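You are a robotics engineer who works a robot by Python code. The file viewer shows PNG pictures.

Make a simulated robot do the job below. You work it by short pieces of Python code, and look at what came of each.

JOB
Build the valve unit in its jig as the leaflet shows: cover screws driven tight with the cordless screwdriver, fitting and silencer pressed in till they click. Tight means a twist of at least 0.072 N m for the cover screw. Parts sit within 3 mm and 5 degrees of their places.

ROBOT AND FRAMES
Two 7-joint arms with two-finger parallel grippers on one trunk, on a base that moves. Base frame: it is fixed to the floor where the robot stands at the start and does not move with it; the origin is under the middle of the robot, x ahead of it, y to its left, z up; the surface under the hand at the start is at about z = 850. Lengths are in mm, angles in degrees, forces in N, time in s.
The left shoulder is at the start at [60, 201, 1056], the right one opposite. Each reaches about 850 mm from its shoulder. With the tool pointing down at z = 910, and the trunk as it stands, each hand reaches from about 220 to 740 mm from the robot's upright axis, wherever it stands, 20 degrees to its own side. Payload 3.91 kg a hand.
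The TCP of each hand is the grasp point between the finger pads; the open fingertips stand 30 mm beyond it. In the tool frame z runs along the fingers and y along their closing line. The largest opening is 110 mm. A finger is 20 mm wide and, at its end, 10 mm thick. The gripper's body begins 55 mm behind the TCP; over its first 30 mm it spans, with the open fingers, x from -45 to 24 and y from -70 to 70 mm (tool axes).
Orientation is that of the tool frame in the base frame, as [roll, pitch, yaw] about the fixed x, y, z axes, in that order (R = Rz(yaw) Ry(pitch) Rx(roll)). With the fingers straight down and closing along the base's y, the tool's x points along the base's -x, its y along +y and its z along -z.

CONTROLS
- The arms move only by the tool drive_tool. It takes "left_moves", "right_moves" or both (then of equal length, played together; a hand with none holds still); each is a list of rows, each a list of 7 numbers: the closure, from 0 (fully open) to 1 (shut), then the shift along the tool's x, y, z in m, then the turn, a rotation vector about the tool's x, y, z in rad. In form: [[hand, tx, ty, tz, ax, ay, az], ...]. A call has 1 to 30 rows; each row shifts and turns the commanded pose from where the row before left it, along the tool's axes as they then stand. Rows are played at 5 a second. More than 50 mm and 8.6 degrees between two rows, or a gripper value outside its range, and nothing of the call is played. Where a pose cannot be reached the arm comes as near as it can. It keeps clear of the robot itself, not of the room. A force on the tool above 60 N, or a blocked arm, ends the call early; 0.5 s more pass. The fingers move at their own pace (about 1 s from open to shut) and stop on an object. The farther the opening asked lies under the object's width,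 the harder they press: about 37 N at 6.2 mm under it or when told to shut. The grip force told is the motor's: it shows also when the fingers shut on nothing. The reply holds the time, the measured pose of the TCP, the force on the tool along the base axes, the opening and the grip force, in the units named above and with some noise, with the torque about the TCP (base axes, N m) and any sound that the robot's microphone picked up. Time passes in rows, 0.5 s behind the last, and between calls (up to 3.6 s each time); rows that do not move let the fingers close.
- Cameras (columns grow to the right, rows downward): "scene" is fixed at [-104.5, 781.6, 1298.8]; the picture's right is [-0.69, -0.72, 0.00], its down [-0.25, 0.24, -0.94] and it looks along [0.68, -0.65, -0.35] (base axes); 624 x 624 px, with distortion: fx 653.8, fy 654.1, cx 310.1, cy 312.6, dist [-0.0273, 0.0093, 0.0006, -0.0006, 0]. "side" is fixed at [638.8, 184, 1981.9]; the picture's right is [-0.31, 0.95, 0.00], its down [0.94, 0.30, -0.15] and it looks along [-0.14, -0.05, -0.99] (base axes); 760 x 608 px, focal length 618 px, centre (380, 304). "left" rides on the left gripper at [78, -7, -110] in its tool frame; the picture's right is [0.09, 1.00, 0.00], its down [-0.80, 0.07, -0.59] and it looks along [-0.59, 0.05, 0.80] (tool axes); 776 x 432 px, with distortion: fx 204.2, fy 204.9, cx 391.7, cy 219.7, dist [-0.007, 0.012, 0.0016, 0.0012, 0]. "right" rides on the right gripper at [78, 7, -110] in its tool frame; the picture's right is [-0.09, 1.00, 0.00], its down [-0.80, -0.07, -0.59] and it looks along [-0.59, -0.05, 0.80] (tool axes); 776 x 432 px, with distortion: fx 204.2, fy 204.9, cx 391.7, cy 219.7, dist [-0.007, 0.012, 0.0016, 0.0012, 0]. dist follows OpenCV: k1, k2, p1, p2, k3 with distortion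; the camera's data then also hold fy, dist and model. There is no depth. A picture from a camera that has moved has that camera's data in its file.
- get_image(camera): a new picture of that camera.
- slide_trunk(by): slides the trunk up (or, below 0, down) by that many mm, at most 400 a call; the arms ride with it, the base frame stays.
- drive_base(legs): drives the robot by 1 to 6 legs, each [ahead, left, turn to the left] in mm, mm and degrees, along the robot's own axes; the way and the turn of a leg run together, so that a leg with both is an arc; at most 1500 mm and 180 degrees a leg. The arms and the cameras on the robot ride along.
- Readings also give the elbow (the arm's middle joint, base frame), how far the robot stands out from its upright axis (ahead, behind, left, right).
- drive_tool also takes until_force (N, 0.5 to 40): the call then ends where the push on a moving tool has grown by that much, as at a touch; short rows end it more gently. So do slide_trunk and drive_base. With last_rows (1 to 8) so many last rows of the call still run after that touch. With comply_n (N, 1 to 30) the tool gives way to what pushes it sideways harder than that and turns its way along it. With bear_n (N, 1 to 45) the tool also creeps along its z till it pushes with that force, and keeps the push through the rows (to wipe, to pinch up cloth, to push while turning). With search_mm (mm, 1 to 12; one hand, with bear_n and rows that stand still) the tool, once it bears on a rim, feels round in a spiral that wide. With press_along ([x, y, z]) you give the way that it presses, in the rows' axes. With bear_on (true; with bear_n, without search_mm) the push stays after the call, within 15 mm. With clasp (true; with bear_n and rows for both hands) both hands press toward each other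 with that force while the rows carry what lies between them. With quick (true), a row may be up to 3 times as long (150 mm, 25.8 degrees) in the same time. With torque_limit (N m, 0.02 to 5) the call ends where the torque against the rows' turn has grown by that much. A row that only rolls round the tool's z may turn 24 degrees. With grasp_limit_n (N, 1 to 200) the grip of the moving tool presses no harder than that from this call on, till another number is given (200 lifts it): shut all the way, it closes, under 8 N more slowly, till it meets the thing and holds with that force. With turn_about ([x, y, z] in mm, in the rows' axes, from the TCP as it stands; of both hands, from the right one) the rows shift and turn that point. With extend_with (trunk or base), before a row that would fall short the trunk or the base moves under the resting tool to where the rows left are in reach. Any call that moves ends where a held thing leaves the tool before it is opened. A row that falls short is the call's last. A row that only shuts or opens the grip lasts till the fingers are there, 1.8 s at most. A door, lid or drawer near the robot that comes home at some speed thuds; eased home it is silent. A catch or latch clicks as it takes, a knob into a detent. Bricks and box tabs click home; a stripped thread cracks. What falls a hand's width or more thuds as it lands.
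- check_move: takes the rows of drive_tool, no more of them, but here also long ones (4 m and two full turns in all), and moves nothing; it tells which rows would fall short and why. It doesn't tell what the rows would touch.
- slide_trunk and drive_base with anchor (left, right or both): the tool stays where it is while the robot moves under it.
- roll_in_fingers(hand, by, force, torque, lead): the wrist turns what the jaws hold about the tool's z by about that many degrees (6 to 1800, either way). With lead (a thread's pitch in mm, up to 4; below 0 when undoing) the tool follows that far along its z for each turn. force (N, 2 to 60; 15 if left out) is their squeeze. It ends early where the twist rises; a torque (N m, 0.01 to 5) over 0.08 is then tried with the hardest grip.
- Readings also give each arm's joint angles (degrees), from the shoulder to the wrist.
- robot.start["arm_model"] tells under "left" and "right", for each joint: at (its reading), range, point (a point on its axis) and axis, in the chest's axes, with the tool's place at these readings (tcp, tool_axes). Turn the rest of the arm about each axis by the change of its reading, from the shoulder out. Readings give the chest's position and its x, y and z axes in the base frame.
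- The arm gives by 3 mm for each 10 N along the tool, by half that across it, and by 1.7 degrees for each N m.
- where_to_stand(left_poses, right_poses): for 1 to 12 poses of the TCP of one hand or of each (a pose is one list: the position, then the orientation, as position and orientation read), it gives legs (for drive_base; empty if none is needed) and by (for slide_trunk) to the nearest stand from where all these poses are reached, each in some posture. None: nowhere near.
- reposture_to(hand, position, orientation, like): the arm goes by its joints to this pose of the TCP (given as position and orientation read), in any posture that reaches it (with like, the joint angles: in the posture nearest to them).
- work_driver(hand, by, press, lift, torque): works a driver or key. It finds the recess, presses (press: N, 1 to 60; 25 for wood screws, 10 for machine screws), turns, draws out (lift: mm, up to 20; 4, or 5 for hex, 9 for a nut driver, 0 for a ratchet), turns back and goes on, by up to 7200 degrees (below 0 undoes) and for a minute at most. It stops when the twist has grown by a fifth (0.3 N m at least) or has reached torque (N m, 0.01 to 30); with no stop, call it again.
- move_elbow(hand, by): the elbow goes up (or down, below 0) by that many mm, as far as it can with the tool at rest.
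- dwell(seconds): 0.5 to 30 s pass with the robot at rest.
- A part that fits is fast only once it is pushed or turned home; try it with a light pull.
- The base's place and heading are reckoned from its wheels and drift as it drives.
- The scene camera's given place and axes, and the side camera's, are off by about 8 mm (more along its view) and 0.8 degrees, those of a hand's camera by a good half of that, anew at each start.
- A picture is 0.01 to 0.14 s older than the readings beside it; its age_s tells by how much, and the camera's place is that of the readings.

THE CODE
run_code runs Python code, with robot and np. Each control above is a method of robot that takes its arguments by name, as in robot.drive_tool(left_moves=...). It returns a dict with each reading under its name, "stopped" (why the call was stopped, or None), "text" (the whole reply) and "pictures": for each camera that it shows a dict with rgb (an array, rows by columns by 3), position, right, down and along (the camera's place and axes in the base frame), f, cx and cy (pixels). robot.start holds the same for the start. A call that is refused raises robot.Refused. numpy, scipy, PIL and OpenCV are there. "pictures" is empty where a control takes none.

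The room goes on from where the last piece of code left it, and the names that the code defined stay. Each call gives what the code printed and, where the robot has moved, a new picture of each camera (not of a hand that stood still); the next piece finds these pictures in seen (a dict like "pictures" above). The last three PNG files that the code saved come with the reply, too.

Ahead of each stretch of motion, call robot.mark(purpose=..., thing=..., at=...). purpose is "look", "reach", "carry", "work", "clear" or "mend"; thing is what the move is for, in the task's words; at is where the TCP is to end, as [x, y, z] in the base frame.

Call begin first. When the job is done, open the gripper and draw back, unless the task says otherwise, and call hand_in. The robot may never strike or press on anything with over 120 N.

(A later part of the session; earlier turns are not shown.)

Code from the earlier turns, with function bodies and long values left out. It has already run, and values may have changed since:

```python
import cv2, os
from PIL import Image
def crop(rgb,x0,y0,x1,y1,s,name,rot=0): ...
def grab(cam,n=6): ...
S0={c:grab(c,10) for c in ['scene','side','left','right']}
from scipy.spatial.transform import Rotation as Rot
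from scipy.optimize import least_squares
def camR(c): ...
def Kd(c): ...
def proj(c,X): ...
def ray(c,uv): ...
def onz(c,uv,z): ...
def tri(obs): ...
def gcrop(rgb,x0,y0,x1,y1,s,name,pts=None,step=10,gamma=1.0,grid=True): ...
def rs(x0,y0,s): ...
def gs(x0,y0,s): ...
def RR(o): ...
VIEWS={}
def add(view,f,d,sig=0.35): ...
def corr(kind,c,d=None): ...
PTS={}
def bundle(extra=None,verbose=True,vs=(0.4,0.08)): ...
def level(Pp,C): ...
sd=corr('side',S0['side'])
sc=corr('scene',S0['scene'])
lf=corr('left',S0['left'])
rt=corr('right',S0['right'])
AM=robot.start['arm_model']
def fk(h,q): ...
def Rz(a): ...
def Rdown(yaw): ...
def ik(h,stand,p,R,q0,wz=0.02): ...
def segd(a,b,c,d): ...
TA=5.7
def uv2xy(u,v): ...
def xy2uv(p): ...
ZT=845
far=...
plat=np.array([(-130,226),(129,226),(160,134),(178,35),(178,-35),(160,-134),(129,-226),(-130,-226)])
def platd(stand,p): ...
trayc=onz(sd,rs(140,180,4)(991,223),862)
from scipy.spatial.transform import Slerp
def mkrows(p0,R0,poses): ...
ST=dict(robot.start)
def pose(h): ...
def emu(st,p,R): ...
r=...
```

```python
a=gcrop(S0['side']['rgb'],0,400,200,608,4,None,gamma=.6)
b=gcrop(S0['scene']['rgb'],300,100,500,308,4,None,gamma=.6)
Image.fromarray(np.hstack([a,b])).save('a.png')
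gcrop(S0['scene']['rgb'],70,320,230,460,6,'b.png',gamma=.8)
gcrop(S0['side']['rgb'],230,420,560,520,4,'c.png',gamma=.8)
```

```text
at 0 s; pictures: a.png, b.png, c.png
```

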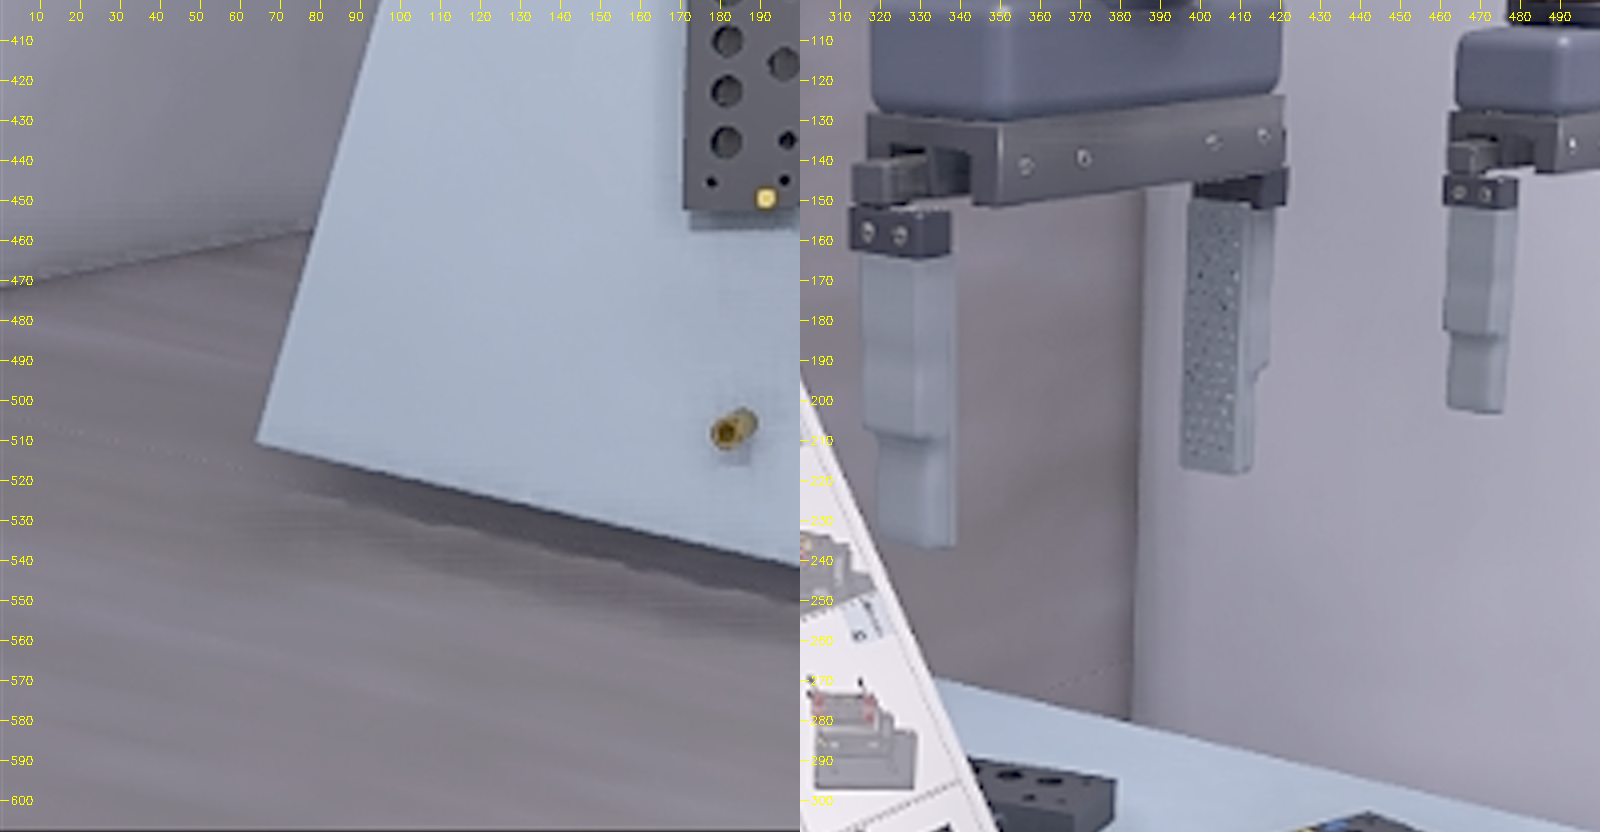

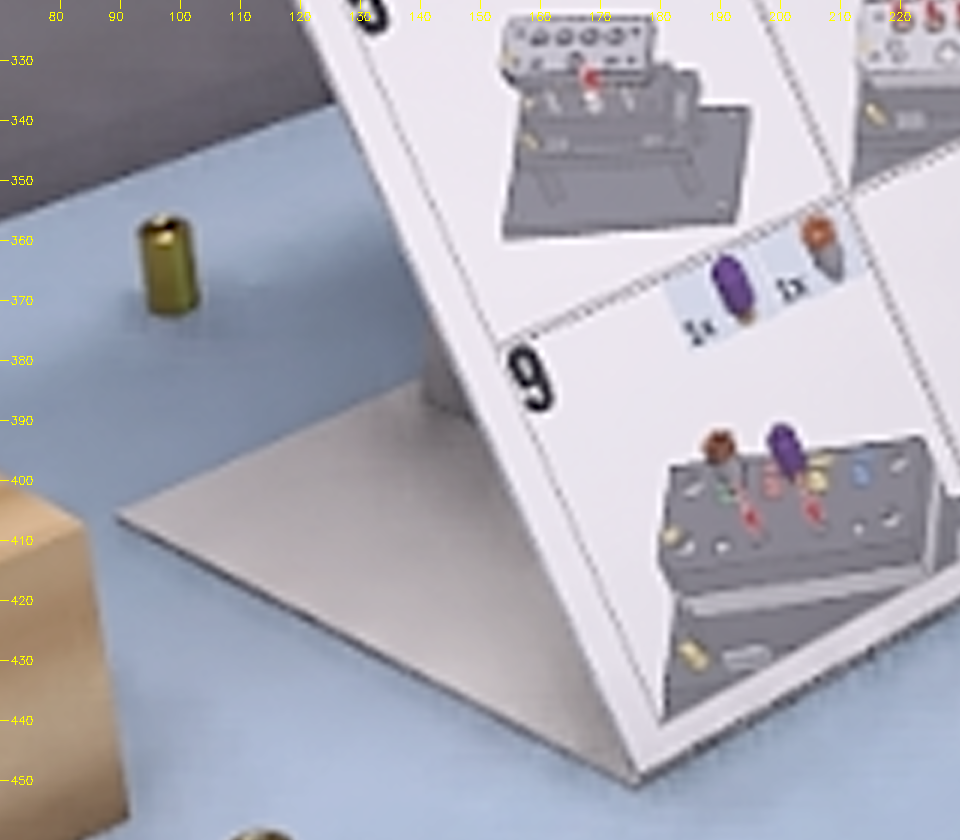

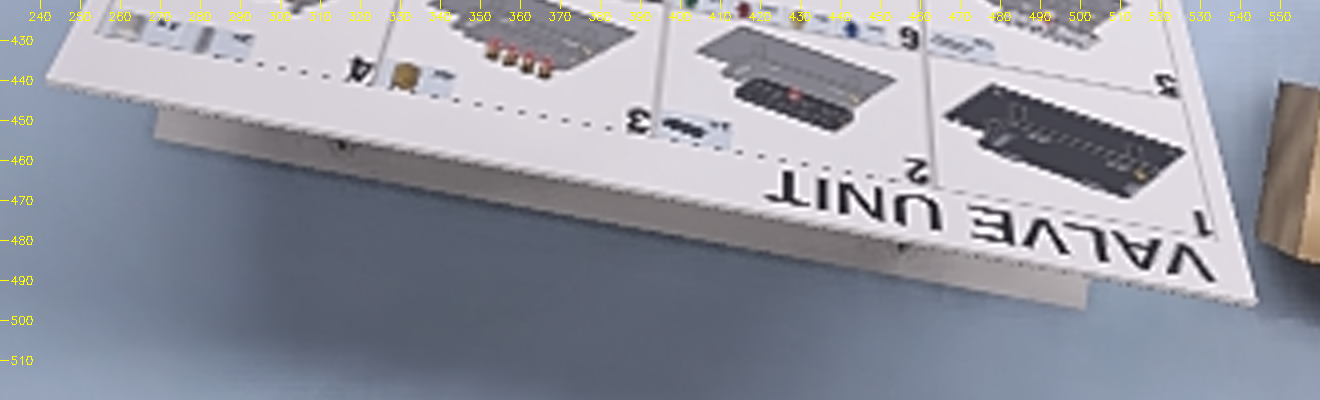

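```python
def vline(obs):
    A=[];b=[]
    for c,uv in obs:
        v=ray(c,uv)[0]; n=np.array([-v[1],v[0]]); n/=np.linalg.norm(n); A.append(n); b.append(n@c['position'][:2])
    return np.linalg.lstsq(np.array(A),np.array(b),rcond=None)[0]
cn=vline([(sd,(0,472.5)),(sd,(78,457.3)),(sc,(386,150)),(sc,(383,278))]); print('corner',cn,xy2uv(cn))
print('far edge',xy2uv(onz(sd,(64,510.5),845)),xy2uv(onz(sd,(200,542),845)),xy2uv(onz(sd,(490,607),845)))
print('foot',xy2uv(onz(sd,(269,454.5),847)),xy2uv(onz(sd,(501.5,497),847)))
print('leaflet',[xy2uv(PTS[n]) for n in ['l_tl','l_tr','l_bl','l_br']])
print('block',[xy2uv(onz(sd,rs(520,380,6)(*p),z)) for p,z in [((183,362),845),((147,598),845),((248,378),915),((918,520),915),((888,772),915)]])
```

```text
corner [1050.67 -586.98] [ 987.18 -688.43]
far edge [ 955.28 -386.59] [ 956.39 -138.91] [955.26 377.  ]
foot [785.8  -56.05] [770.79 363.04]
leaflet [array([730.17, 361.98]), array([744.37, -59.  ]), array([579.62, 356.5 ]), array([594.08, -64.14])]
block [array([655.33, 431.05]), array([725.13, 432.1 ]), array([655.76, 430.16]), array([654.75, 619.59]), array([723.72, 620.78])]
at 0 s; pictures: none, as the robot has not moved
```

```python
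for th in (45,50,55,60):
  best=None
  for u in range(120,160,3):
    for v in range(90,200,4):
      st=np.r_[uv2xy(u,v),th+TA,1147]
      cj=min(platd(st,PTS['j_tnr']+(PTS['j_tnl']-PTS['j_tnr'])*s) for s in (0,.1,.2,.4))
      sh=(Rz(st[2])@[58.6,-201.9,0])[:2]+st[:2]
      dj=np.linalg.norm(sh-far['jig'][:2])
      if cj>=22 and platd(st,trayc)>=-2 and dj>=184:
        sc_=np.linalg.norm(sh-far['sl3'][:2])
        if best is None or sc_<best[0]: best=(round(sc_),u,v,round(cj),round(platd(st,trayc)),round(dj),xy2uv(sh),round(np.linalg.norm(sh-far['sl1'][:2])))
  print(th,best)
print(tri([(sd,(236,103)),(sc,(553,92))]))
gcrop(S0['scene']['rgb'],300,0,624,250,4,'a.png',gamma=.6)
```

```text
45 (582, 141, 174, 25, -2, 184, array([325.2 ,  72.67]), 631)
50 (582, 132, 158, 27, 0, 184, array([324.33,  73.11]), 632)
55 (583, 126, 138, 29, -1, 186, array([325. ,  70.2]), 630)
60 (583, 120, 122, 29, 2, 186, array([324.15,  71.8 ]), 631)
(array([ 348.52,  -97.48, 1266.34]), [array([0.2, 1. ]), array([ 0.8, -0.4])])
at 0 s; pictures: a.png
```

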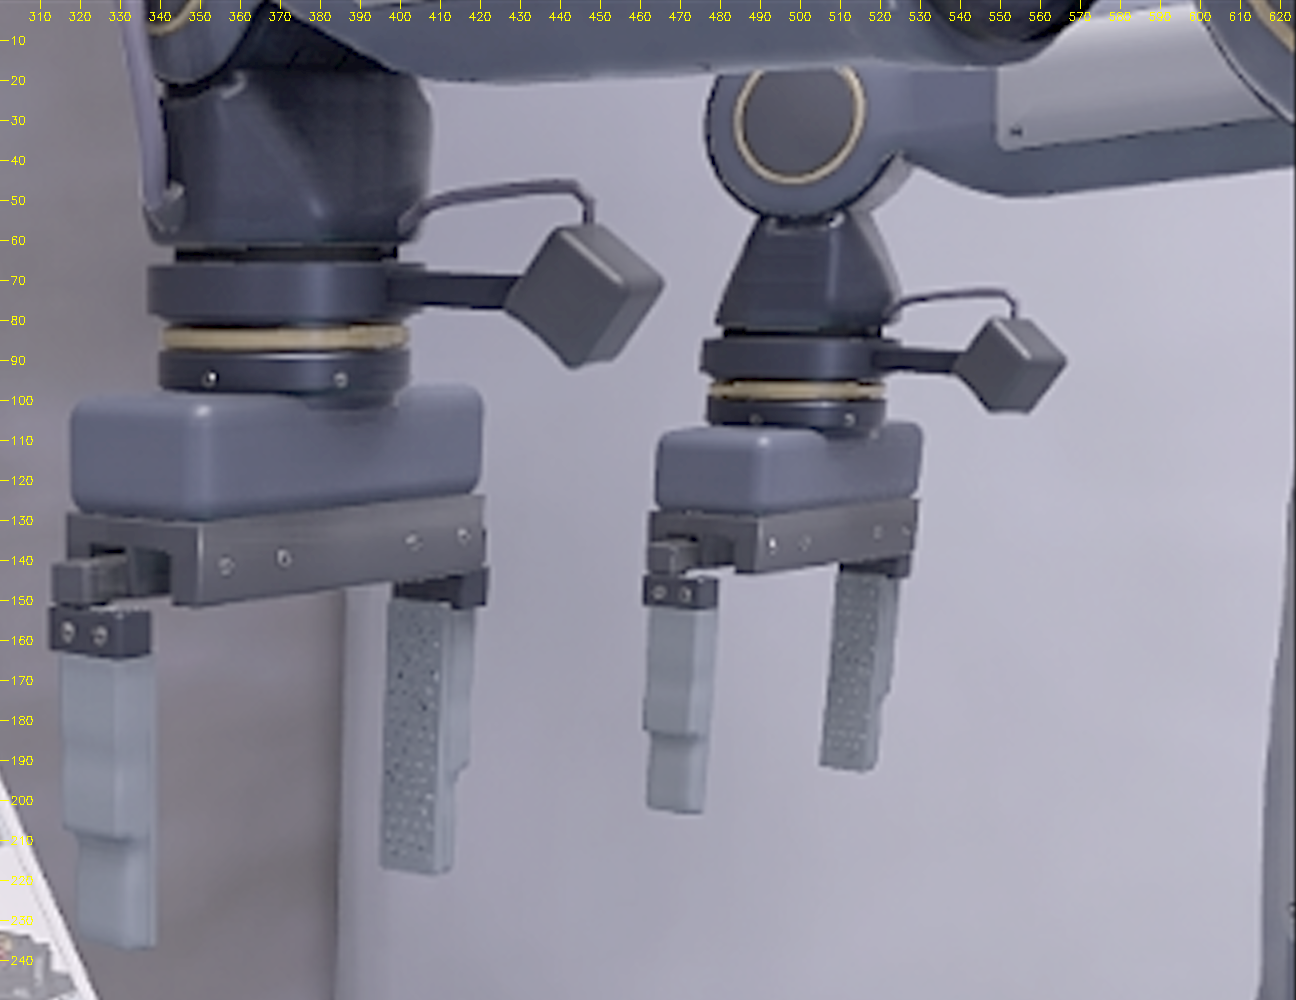

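```python
from scipy.spatial import cKDTree
def upd(r):
    for k,v in r.items():
        if k!='pictures': ST[k]=v
    return r
def brief(r,h):
    print('stopped:',r.get('stopped'),'| t',r.get('clock'),'| pos',np.array(r[h+'_position']),'ori',np.array(r[h+'_orientation']),'F',np.array(r[h+'_force']),'T',r[h+'_torque'],'w',r[h+'_grip_width'],'gf',r[h+'_finger_force'])
    print('   q',r[h+'_joint angles'],'elbow',r[h+'_elbow'],'chest',r['chest position'])
    known=('clock','left_','right_','trunk travel','robot x','stands out','chest ')
    ex=[l for l in r['text'].split('\n') if not l.startswith(known)]
    if ex: print('   ',' / '.join(ex))
def G(w): return float(np.clip(1-w/110.,0,1))
def asR(y): return Rdown(y) if np.isscalar(y) else np.array(y)
def curve(p0,R0,g0,wps,rad=50,v=42,w=7.0,ease=2.0,n=None):
    # wps: (pos, yaw or R, closure); rounded corners, eased ends
    Pn=[np.array(p0,float)]+[np.array(a[0],float) for a in wps]
    Rs=Rot.from_matrix(np.array([R0]+[asR(a[1]) for a in wps])); gs_=[g0]+[a[2] for a in wps]
    K=len(Pn)-1; t=np.linspace(0,K,200*K+1); X=np.array([np.interp(t,range(K+1),[p[i] for p in Pn]) for i in range(3)]).T
    L=[np.linalg.norm(Pn[i+1]-Pn[i])+1e-6 for i in range(K)]
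    for i in range(1,K):
        r=wps[i-1][3] if len(wps[i-1])>3 else rad
        a=min(r/L[i-1],.5); b=min(r/L[i],.5); m=(t>=i-a)&(t<=i+b)
        if a+b<1e-6: continue
        s=np.where(t[m]<i,(t[m]-(i-a))/a/2,.5+(t[m]-i)/b/2)[:,None]
        A=Pn[i]+(Pn[i-1]-Pn[i])*a; B=Pn[i]+(Pn[i+1]-Pn[i])*b
        X[m]=(1-s)**2*A+2*s*(1-s)*Pn[i]+s*s*B
    sl=Slerp(range(K+1),Rs); Rt=sl(t)
    ds=np.maximum(np.linalg.norm(np.diff(X,axis=0),axis=1)/v,np.degrees((Rt[:-1].inv()*Rt[1:]).magnitude())/w)+1e-9
    s=np.r_[0,np.cumsum(ds)]; S=s[-1]
    def prof(N):
        k=np.arange(N)+.5; sp=np.minimum(1,np.minimum(k,N-k)/ease) if ease else np.ones(N); return sp
    N=1
    while prof(N).sum()<S: N+=1
    if n: N=max(N,n)
    sk=np.cumsum(prof(N)); sk=sk/sk[-1]*S; tk=np.clip(np.interp(sk,s,t),0,K); tk[-1]=K
    return [(np.array([np.interp(a,t,X[:,i]) for i in range(3)]),sl(a).as_matrix(),float(np.interp(a,range(K+1),gs_))) for a in tk]
GR={'left':0.,'right':0.}
def play(h,ps,quiet=False,**kw):
    rows=mkrows(*pose(h),ps); assert len(rows)<=30,len(rows)
    r=upd(robot.drive_tool(**{h+'_moves':rows},**kw)); GR[h]=ps[-1][2]
    if not quiet: brief(r,h)
    return r
def box(c,ex,ey,z0,z1,yaw,st=6):
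    g=np.array(np.meshgrid(np.linspace(-ex,ex,int(2*ex/st)+2),np.linspace(-ey,ey,int(2*ey/st)+2),np.linspace(z0,z1,int((z1-z0)/st)+2))).reshape(3,-1).T
    m=(abs(g[:,0])>ex-.01)|(abs(g[:,1])>ey-.01)|(g[:,2]>z1-.01)|(g[:,2]<z0+.01)
    return g[m]@Rz(yaw).T+[c[0],c[1],0]
a,b=np.meshgrid(np.linspace(0,1,90),np.linspace(0,1,64)); a=a.ravel()[:,None]; b=b.ravel()[:,None]
OBST={'leaflet':np.vstack([(PTS['l_bl']*(1-a)+PTS['l_br']*a)*(1-b)+(PTS['l_tl']*(1-a)+PTS['l_tr']*a)*b,box(uv2xy(755,260),12,12,845,1000,7.6),box(uv2xy(760,30),12,12,845,1000,7.6)]),
 'jig':box(far['jig'],42,75,845,910,TA),'tray':box((398,-17),45,125,845,885,TA),
 'block':box(uv2xy(690,525),35,95,845,915,TA),'yellowdrv':box(PTS['hd'],15,15,915,1040,TA),'drv':box(PTS['drv'],22,22,940,1070,TA),
 'wall':box(uv2xy(990,150),3,600,845,1500,TA,12)}
TREE={k:cKDTree(v) for k,v in OBST.items()}
def handpts(g,held=None):
    o=55*(1-g)
    L=[box((0,s*(o+5)),10,5,8,30,0) for s in(1,-1)]+[box((0,s*(o+8)),11,8,-55,8,0) for s in(1,-1)]+[box((-10,0),35,max(62,o+15),-115,-55,0,10),box((0,0),40,40,-245,-115,0,10),box((87,0),22,24,-145,-98,0,8)]
    if held is not None: L.append(held)
    return np.vstack(L)
W2O=[np.eye(3),np.zeros(3)]   # world -> reported frame
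def w2o(p): return np.array(p,float)@W2O[0].T+W2O[1]
def o2w(p): return (np.array(p,float)-W2O[1])@W2O[0]
def clear(ps,held=None,lim=60):
    out={}
    for i,(p,R,g) in enumerate(ps):
        X=o2w(handpts(g,held)@R.T+p)
        for k,T in TREE.items():
            d=T.query(X,distance_upper_bound=lim)[0].min()
            if d<out.get(k,(lim,))[0]: out[k]=(round(d),i)
        d=X[:,2].min()-ZT
        if d<out.get('table',(lim,))[0]: out['table']=(round(d),i)
    return out
def arcleg(cur,tgt):
    th=np.radians(tgt[2]-cur[2]); D=(Rz(-cur[2])@[tgt[0]-cur[0],tgt[1]-cur[1],0])[:2]
    V=np.array([[np.sin(th),-(1-np.cos(th))],[1-np.cos(th),np.sin(th)]])/th
    return [float(x) for x in np.linalg.solve(V,D)]+[float(np.degrees(th))]
SB=np.r_[uv2xy(140,174),45+TA,1147]
leg=arcleg((0,0,0),SB); print(SB,leg)
for s in np.linspace(.2,1,9):
    th=np.radians(leg[2]*s); V=np.array([[np.sin(th),-(1-np.cos(th))],[1-np.cos(th),np.sin(th)]])/th
    st=np.r_[V@np.array(leg[:2])*s,leg[2]*s]; print(round(s,1),round(platd(st,PTS['j_tnr'])),round(platd(st,trayc)),end=' | ')
print()
J=far['jig']; UJ=Rz(TA)[:,0]; VJ=Rz(TA)[:,1]
def H(du,dv,z): return np.r_[(J+UJ*du+VJ*dv)[:2],z]
seq=[([560,100,1200],40),([720,-140,1100],18),(far['body']+[0,0,15],18),(far['body']+[0,0,120],18),([600,-130,1000],30),([500,100,1000],70),(H(0,0,1000),96),(H(0,0,935),96),(H(0,0,1000),96),([520,50,1020],70),([650,-150,1020],20),(far['sl1']+[0,0,120],0),(far['sl1']+[0,0,20],0),(far['sl1']+[0,0,120],0),([650,-150,1020],20),([520,50,1020],70),(H(14,-11,1000),96),(H(14,-11,950),96),(H(40,0,1100),96),([700,150,1180],96),(far['sl2']+[0,0,310],96),(far['sl2']+[0,0,20],96),(far['sl2']+[0,0,310],96),(far['sl3']+[0,0,310],96),(far['sl3']+[0,0,20],96)]
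r=robot.check_move(right_moves=mkrows(*pose('right'),[emu(SB,p,Rdown(y))+(0,) for p,y in seq[:13]])); print(r['text'])
r=robot.check_move(right_moves=mkrows(*pose('right'),[emu(SB,p,Rdown(y))+(0,) for p,y in seq[:1]+seq[11:]])); print(r['text'])
```

```text
[ 122.03  187.04   50.7  1147.  ] [196.71400750754873, 120.68786432827532, 50.7]
0.2 200 136 | 0.3 180 116 | 0.4 162 96 | 0.5 141 76 | 0.6 122 53 | 0.7 100 29 | 0.8 75 5 | 0.9 52 -22 | 1.0 26 -1 | 
right hand would fall short: row 7, 8, 9, 10 (row 7: the arm would meet the robot's body; short by 120.0 mm and 18.0 degrees; another posture of the arm reaches the last pose; with extend_with the robot looks for a place from which the rows are in reach)
right hand would fall short: row 7, 8, 9, 14, 15 (row 7: the arm would meet the robot's body; short by 100.0 mm and 12.0 degrees; another posture of the arm reaches the last pose; with extend_with the robot looks for a place from which the rows are in reach)
at 0 s; pictures: scene, side
```

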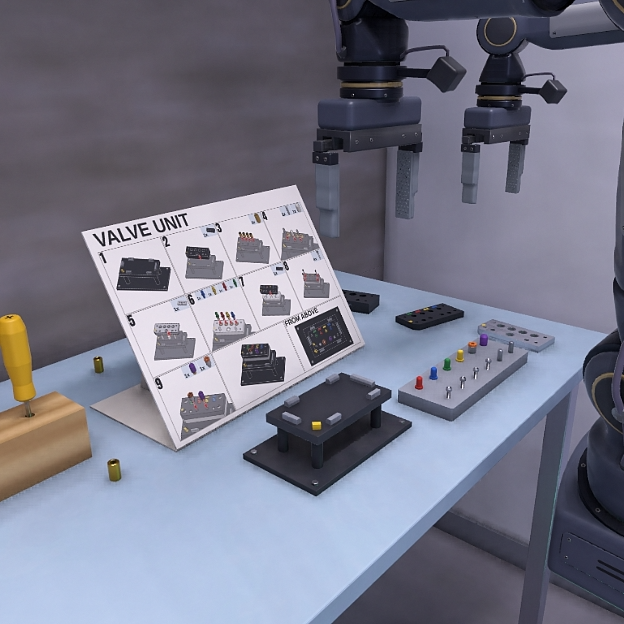

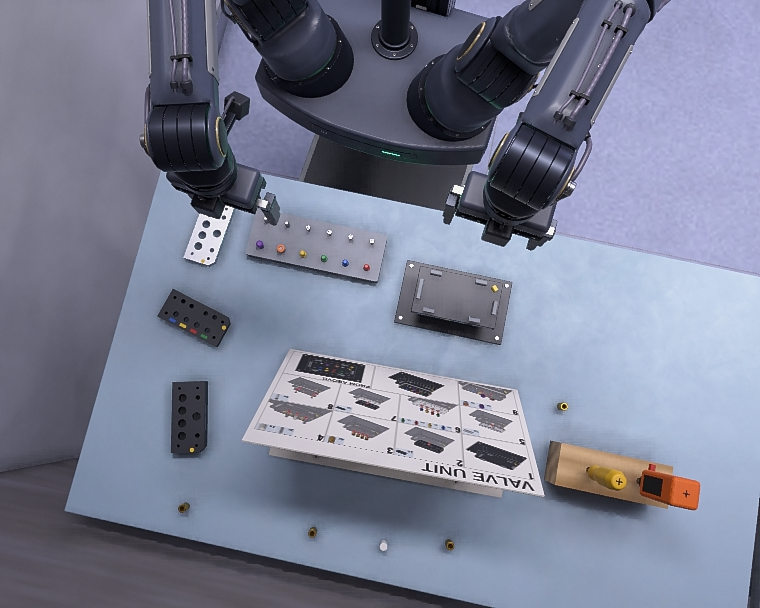

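```python
def dry(seq):
    r=robot.check_move(right_moves=mkrows(*pose('right'),[emu(SB,p,Rdown(y))+(0,) for p,y in seq])); print(r['text'])
A=[([560,100,1200],40),([720,-140,1100],18)]
dry(A+[(far['body']+[0,0,15],18),(far['body']+[0,0,120],18),([590,-100,1000],40),([530,130,1000],80),([490,240,1000],96),(H(0,0,985),96),(H(0,0,932),96),(H(0,0,985),96),([490,240,1020],96),([530,130,1020],80),([590,-100,1020],40),(far['sl1']+[0,0,120],0)])
dry(A+[(far['sl1']+[0,0,120],0),(far['sl1']+[0,0,20],0),(far['sl1']+[0,0,120],0),([590,-100,1000],40),([530,130,1000],80),([490,240,1000],96),(H(14,-11,985),96),(H(14,-11,950),96),(H(40,0,1100),96),([700,150,1180],96),(far['sl2']+[0,0,310],96),(far['sl2']+[0,0,20],96)])
dry([(far['sl3']+[-100,0,310],96),(far['sl3']+[0,0,310],96),(far['sl3']+[0,0,20],96),(far['sl3']+[0,0,310],96),([620,300,1180],96),(H(14,11,1000),96),(H(14,11,950),96),(H(14,33,950),96),(H(14,-11,950),96),(H(5,-20,950),96),(H(-8,-8,935),96)])
```

```text
right hand would fall short: row 9 (row 9: the arm would meet the robot's body; short by 52.0 mm and 0.0 degrees; another posture of the arm reaches the last pose; with extend_with the robot looks for a place from which the rows are in reach)
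every row is in reach
right hand would fall short: row 10, 11 (row 10: the arm would meet the robot's body; short by 11.0 mm and 0.0 degrees; the last pose is in reach with the trunk moved by -100.0 mm; with extend_with the robot looks for a place from which the rows are in reach)
at 0 s; pictures: scene, side
```

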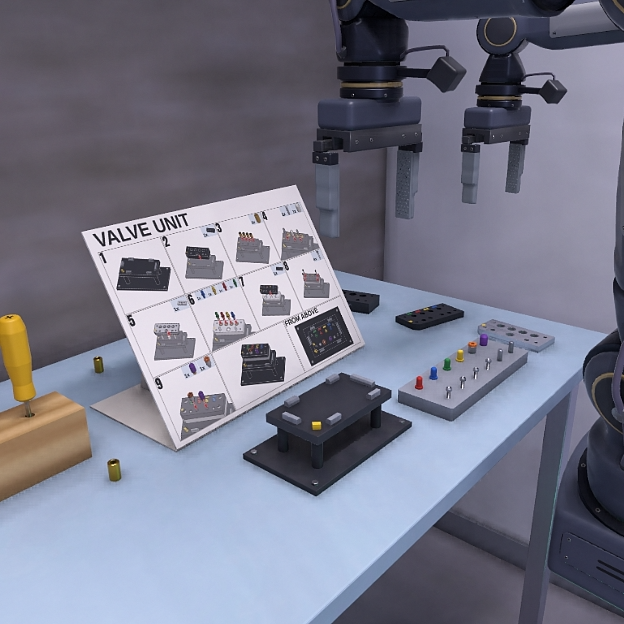

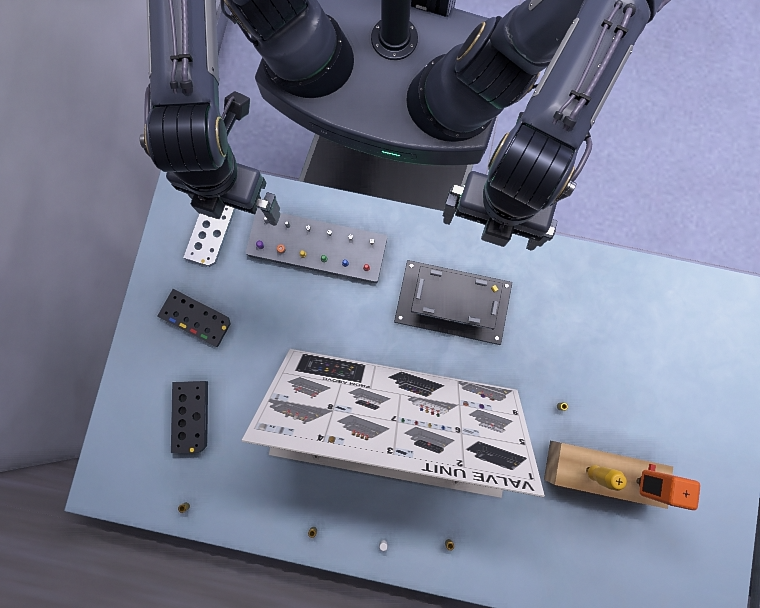

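```python
def dry2(st,seq):
    r=robot.check_move(right_moves=mkrows(*pose('right'),[emu(st,p,Rdown(y))+(0,) for p,y in seq])); return r['text'][:110]
for (u,v,th) in [(140,174,45),(126,138,55),(120,90,70),(120,50,80)]:
  st=np.r_[uv2xy(u,v),th+TA,1147]
  sh=(Rz(st[2])@[58.6,-201.9,0])[:2]+st[:2]
  print(th,'shoulder',xy2uv(sh),'jig',round(platd(st,PTS['j_tnr'])),'tray',round(platd(st,trayc)))
  for y0,y1 in [(18,96),(-162,-84)]:
    pre=[([560,100,1200],(50+y0)/2),([720,-140,1100],y0)]
    print('  ',y1,dry2(st,pre+[(far['body']+[0,0,15],y0),(far['body']+[0,0,120],y0),([590,-100,1000],y0+22),([530,130,1000],y1-16),([490,240,1000],y1),(H(0,0,985),y1),(H(0,0,932),y1),(H(-3,-3,932),y1),(H(-6,-6,932),y1),(H(-10,-10,932),y1)]))
```

```text
45 shoulder [324.2   72.67] jig 26 tray -1
   96 right hand would fall short: row 9, 10, 11, 12 (row 9: the arm would meet the robot's body; short by 52.0 mm a
   -84 right hand would fall short: row 11, 12 (row 11: the arm would meet the robot's body; short by 7.0 mm and 0.0 
55 shoulder [325.   70.2] jig 29 tray -1
   96 right hand would fall short: row 12 (row 12: the arm would meet the robot's body; short by 4.0 mm and 0.0 degr
   -84 right hand would fall short: row 12 (row 12: the arm would meet the robot's body; short by 4.0 mm and 0.0 degr
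70 shoulder [329.77  76.01] jig 28 tray -1
   96 right hand would fall short: row 12 (row 12: the arm would meet the robot's body; short by 6.0 mm and 0.0 degr
   -84 right hand would fall short: row 12 (row 12: the arm would meet the robot's body; short by 6.0 mm and 0.0 degr
80 shoulder [329.01  72.65] jig 39 tray -1
   96 right hand would fall short: row 12 (row 12: the arm would meet the robot's body; short by 3.0 mm and 0.0 degr
   -84 right hand would fall short: row 12 (row 12: the arm would meet the robot's body; short by 3.0 mm and 0.0 degr
at 0 s; pictures: scene, side
```

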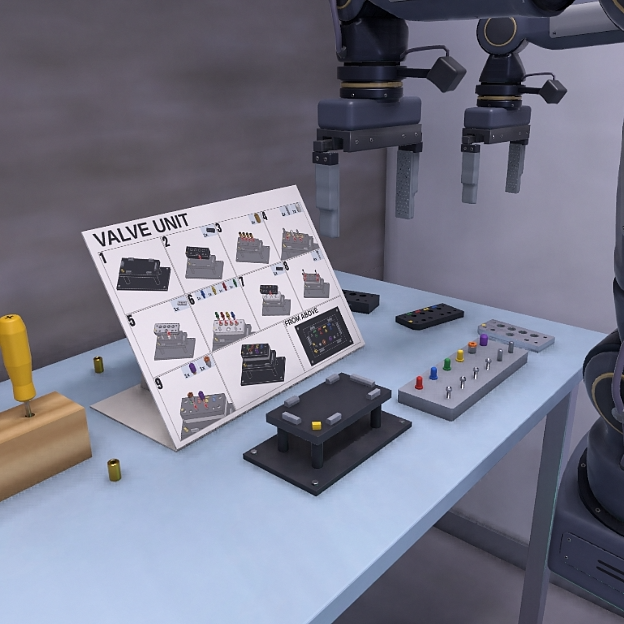

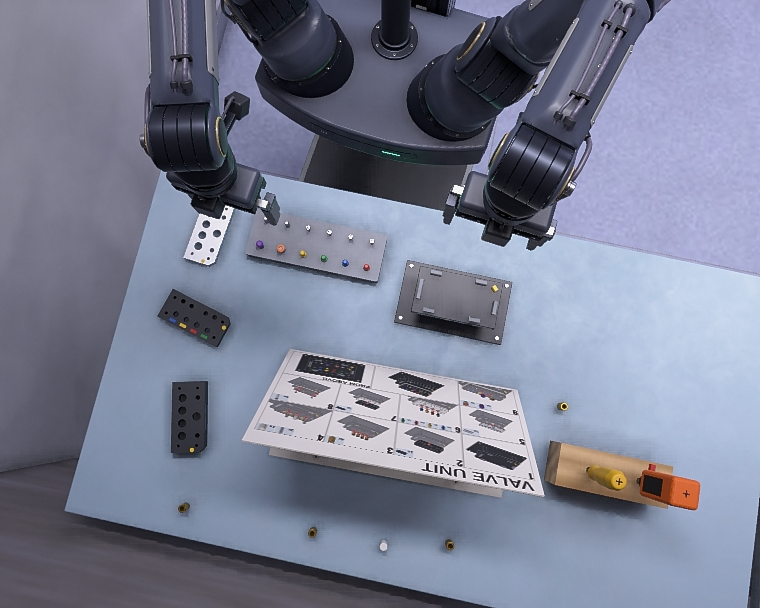

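```python
SB=np.r_[uv2xy(120,109),62+TA,1147]
print(SB,round(platd(SB,PTS['j_tnr'])),round(platd(SB,trayc)),round(platd(SB,PTS['sc1'])))
leg=arcleg((0,0,0),SB)
for s in np.linspace(.5,1,11):
    th=np.radians(leg[2]*s); V=np.array([[np.sin(th),-(1-np.cos(th))],[1-np.cos(th),np.sin(th)]])/th
    st=np.r_[V@np.array(leg[:2])*s,leg[2]*s]; print(round(s,2),round(platd(st,PTS['j_tnr'])),round(platd(st,trayc)),round(min(platd(st,PTS[n]) for n in ['sc1','sc2','sc3','sc4'])),end=' | ')
robot.mark(purpose='reach',thing='valve body',at=[767,-135,885])
r=upd(robot.slide_trunk(by=90)); print(r['text'])
```

```text
[ 108.58  120.38   67.7  1147.  ] 31 -2 27
0.5 161 89 78 | 0.55 152 78 61 | 0.6 142 65 50 | 0.65 131 52 36 | 0.7 118 39 31 | 0.75 105 26 17 | 0.8 92 12 16 | 0.85 79 -4 5 | 0.9 64 -17 14 | 0.95 48 -9 21 | 1.0 31 -2 27 | clock: 1.6
left_position: [363.2, 260.0, 1263.8]
left_orientation: [-179.9, -0.1, 180.0]
left_force: [0.5, -0.6, 0.4]
left_torque: [0.0, 0.01, 0.01]
left_grip_width: 110.0
left_finger_force: 0.0
left_joint angles: [-6.9, -0.7, 3.8, 93.4, -19.6, 91.1, 11.0]
left_elbow: [57.0, 317.2, 1462.5]
right_position: [433.7, -100.1, 1236.2]
right_orientation: [179.9, -0.1, 179.9]
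right_force: [-0.1, -0.2, 0.9]
right_torque: [-0.01, 0.0, 0.02]
right_grip_width: 110.0
right_finger_force: 0.0
right_joint angles: [-51.0, 22.9, -32.4, 83.1, -6.8, 84.3, 21.1]
right_elbow: [146.1, -211.7, 1473.2]
trunk travel left (down, up): [-590.0, 0.0]
robot x, y, heading: [-1.9, -2.7, 0.4]
stands out: [483.0, 287.0, 386.0, 298.0]
chest position: [1.5, 0.9, 1145.2]
chest axes: [[1.0, 0.0, -0.0014], [0.0, 1.0, -0.0005], [0.0014, 0.0005, 1.0]]
at 2 s; pictures: scene, right, left, side
```

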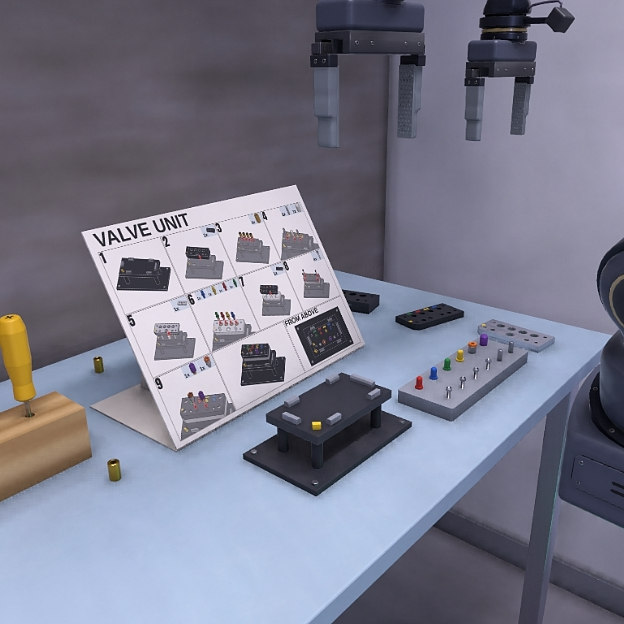

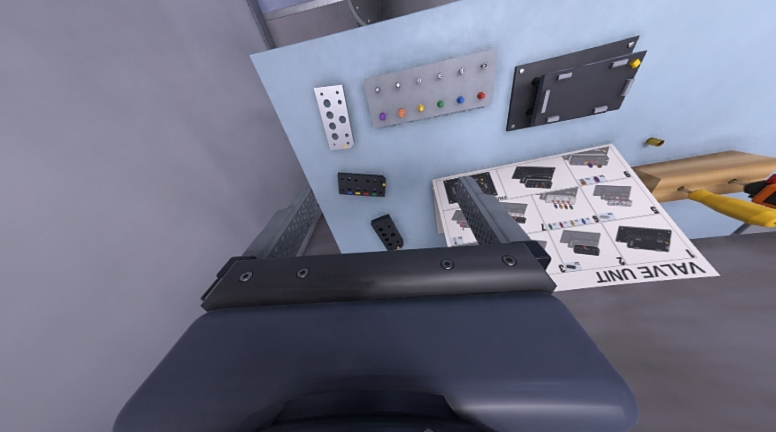

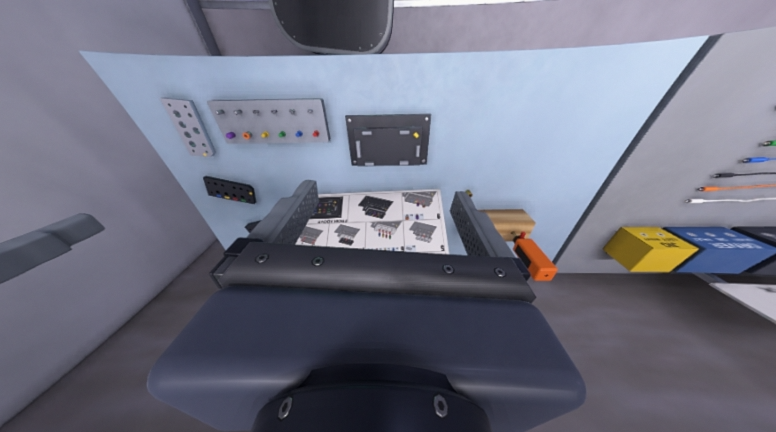

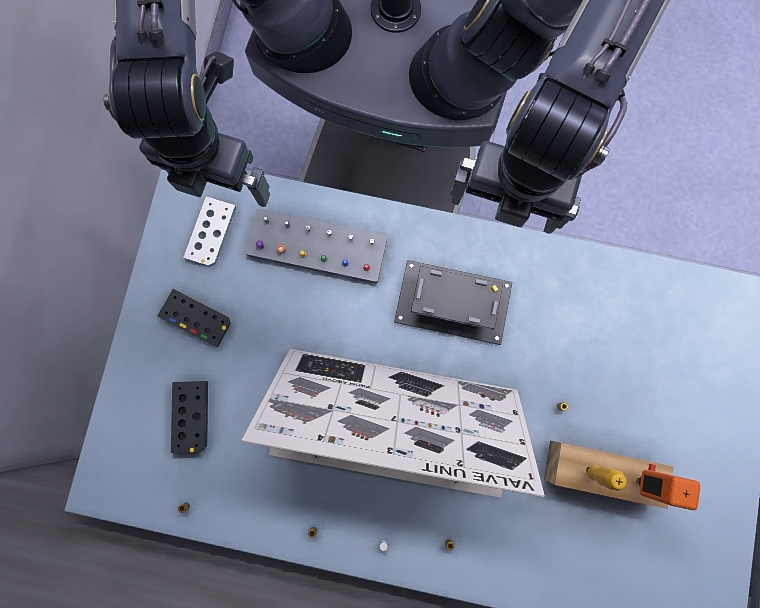

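```python
for k in ('left','right'): VIEWS[k+'1']=(k,grab(k,6))
SB=np.r_[uv2xy(116,62),75+TA,1145]
mid=np.r_[uv2xy(80,62),75+TA]
l1=arcleg((0,0,0),mid); l2=[float(a) for a in (Rz(-SB[2])@np.r_[SB[:2]-mid[:2],0])[:2]]+[0.]
print(SB,l1,l2,round(platd(SB,PTS['j_tnr'])),round(platd(SB,trayc)))
r=upd(robot.drive_base(legs=[l1,l2])); print(r['text'])
```

```text
[ 109.27   73.21   80.7  1145.  ] [109.92575960252857, 6.002789118242549, 80.7] [9.317485623690752, -34.77332974640646, 0.0] 37 0
clock: 6.3
left_position: [-54.0, 480.8, 1264.3]
left_orientation: [-179.9, -0.1, -103.5]
left_force: [-0.2, 0.4, 0.3]
left_torque: [-0.01, -0.01, -0.02]
left_grip_width: 110.0
left_finger_force: 0.0
left_joint angles: [-7.0, -0.7, 3.8, 93.3, -19.6, 91.2, 11.1]
left_elbow: [-182.4, 195.8, 1462.2]
right_position: [312.1, 465.7, 1237.1]
right_orientation: [180.0, -0.1, -103.5]
right_force: [0.1, 0.5, 0.4]
right_torque: [0.0, 0.01, 0.01]
right_grip_width: 110.0
right_finger_force: 0.1
right_joint angles: [-51.0, 22.9, -32.4, 83.1, -6.8, 84.4, 21.0]
right_elbow: [351.0, 158.0, 1474.2]
trunk travel left (down, up): [-590.0, 0.0]
robot x, y, heading: [113.8, 69.1, 76.4]
stands out: [483.0, 287.0, 385.0, 299.0]
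chest position: [111.7, 69.9, 1144.3]
chest axes: [[0.2343, 0.9722, -0.0015], [-0.9722, 0.2343, 0.0], [0.0003, 0.0015, 1.0]]
at 6 s; pictures: scene, right, left, side
```

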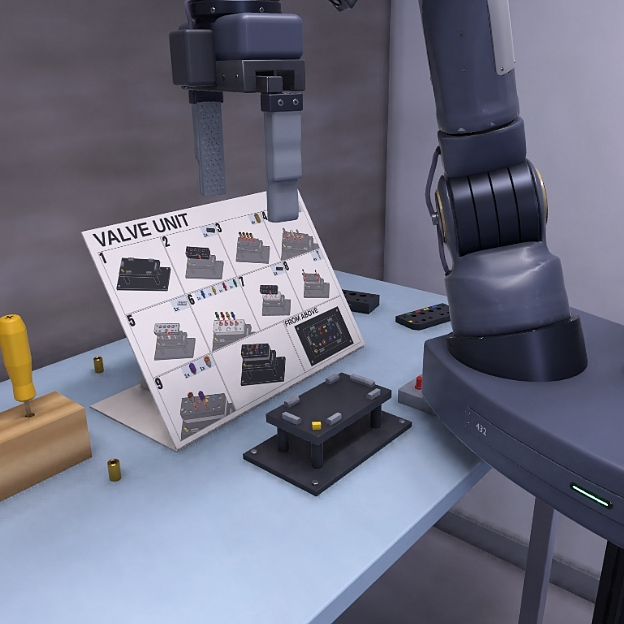

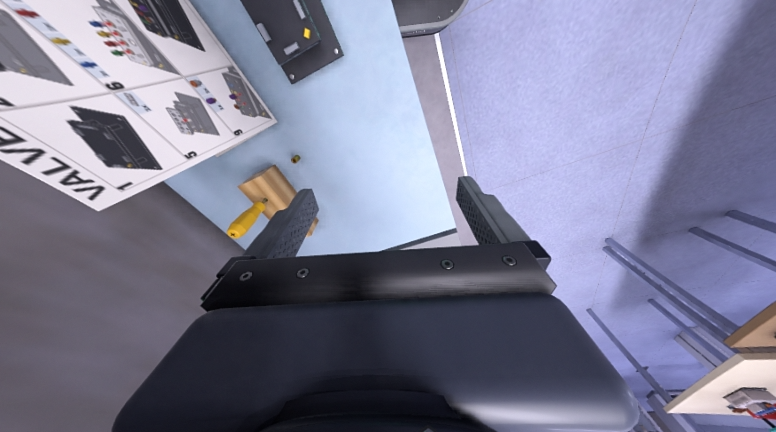

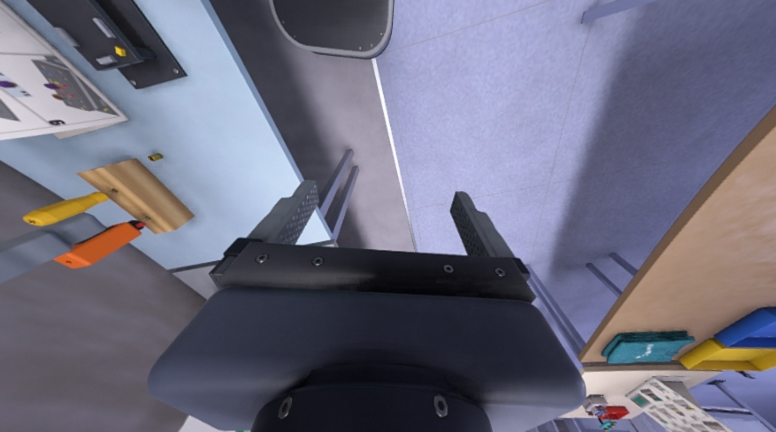

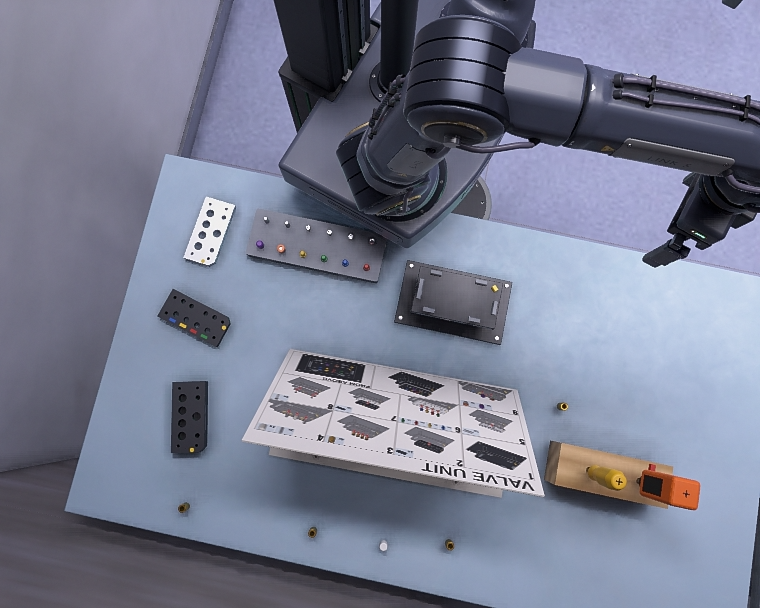

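```python
for k in ('left','right'): VIEWS[k+'2']=(k,grab(k,6))
nm=['j_bfl','j_bnl','j_pfl','j_pnl','j_tfl','j_tnl','l_bl','l_tl','sl4','hd','drv']
c=corr(*VIEWS['right2']); print(dict(zip(nm,proj(c,[PTS[n] for n in nm]).round(1).tolist())))
gcrop(c['rgb'],220,0,360,180,6,'a.png',proj(c,[PTS[n] for n in nm]),gamma=.7)
c=corr(*VIEWS['left2']); gcrop(c['rgb'],10,20,210,280,4,'b.png',proj(c,[PTS[n] for n in nm]),gamma=.7)
MNT={'left':(np.array([78,-7,-110.]),),'right':(np.array([78,7,-110.]),)}
for k in MNT:
    p,R=np.array(robot.start[k+'_position']),RR(robot.start[k+'_orientation']); c=robot.start['pictures'][k]
    print(k,R.T@(c['position']-p),(R.T@camR(c)).round(4).tolist())
    MNT[k]=(R.T@(c['position']-p),R.T@camR(c))
def toolcam(k,rgb=None,d=None):
    c=dict(S0[k]); c['position']=MNT[k][0]; c['right'],c['down'],c['along']=MNT[k][1].T
    if rgb is not None: c['rgb']=rgb
    return corr(k,c,d)
F=[(10,55,30),(-10,55,30),(10,-55,30),(-10,-55,30),(10,65,30),(10,-65,30)]
ims=[]
for k in ('right','left'):
    c=toolcam(k,VIEWS[k+'2'][1]['rgb']); uv=proj(c,F)
    ims.append(np.hstack([gcrop(c['rgb'],285,170,335,225,10,None,uv,gamma=.7),gcrop(c['rgb'],440,170,490,225,10,None,uv,gamma=.7)]))
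Image.fromarray(np.vstack(ims)).save('c.png')
```

```text
{'j_bfl': [298.7, 77.2], 'j_bnl': [342.5, 50.4], 'j_pfl': [298.7, 85.1], 'j_pnl': [349.6, 53.7], 'j_tfl': [286.4, 65.6], 'j_tnl': [326.9, 39.2], 'l_bl': [284.8, 123.4], 'l_tl': [118.0, 215.4], 'sl4': [301.4, 161.4], 'hd': [244.3, 236.0], 'drv': [269.8, 273.7]}
left [  78.1   -7.5 -110.4] [[0.0879, -0.8011, -0.592], [0.9961, 0.0716, 0.0511], [0.0014, -0.5942, 0.8043]]
right [  78.72    9.05 -109.38] [[-0.0868, -0.8022, -0.5907], [0.9962, -0.0681, -0.0539], [0.003, -0.5931, 0.8051]]
at 6 s; pictures: a.png, b.png, c.png
```

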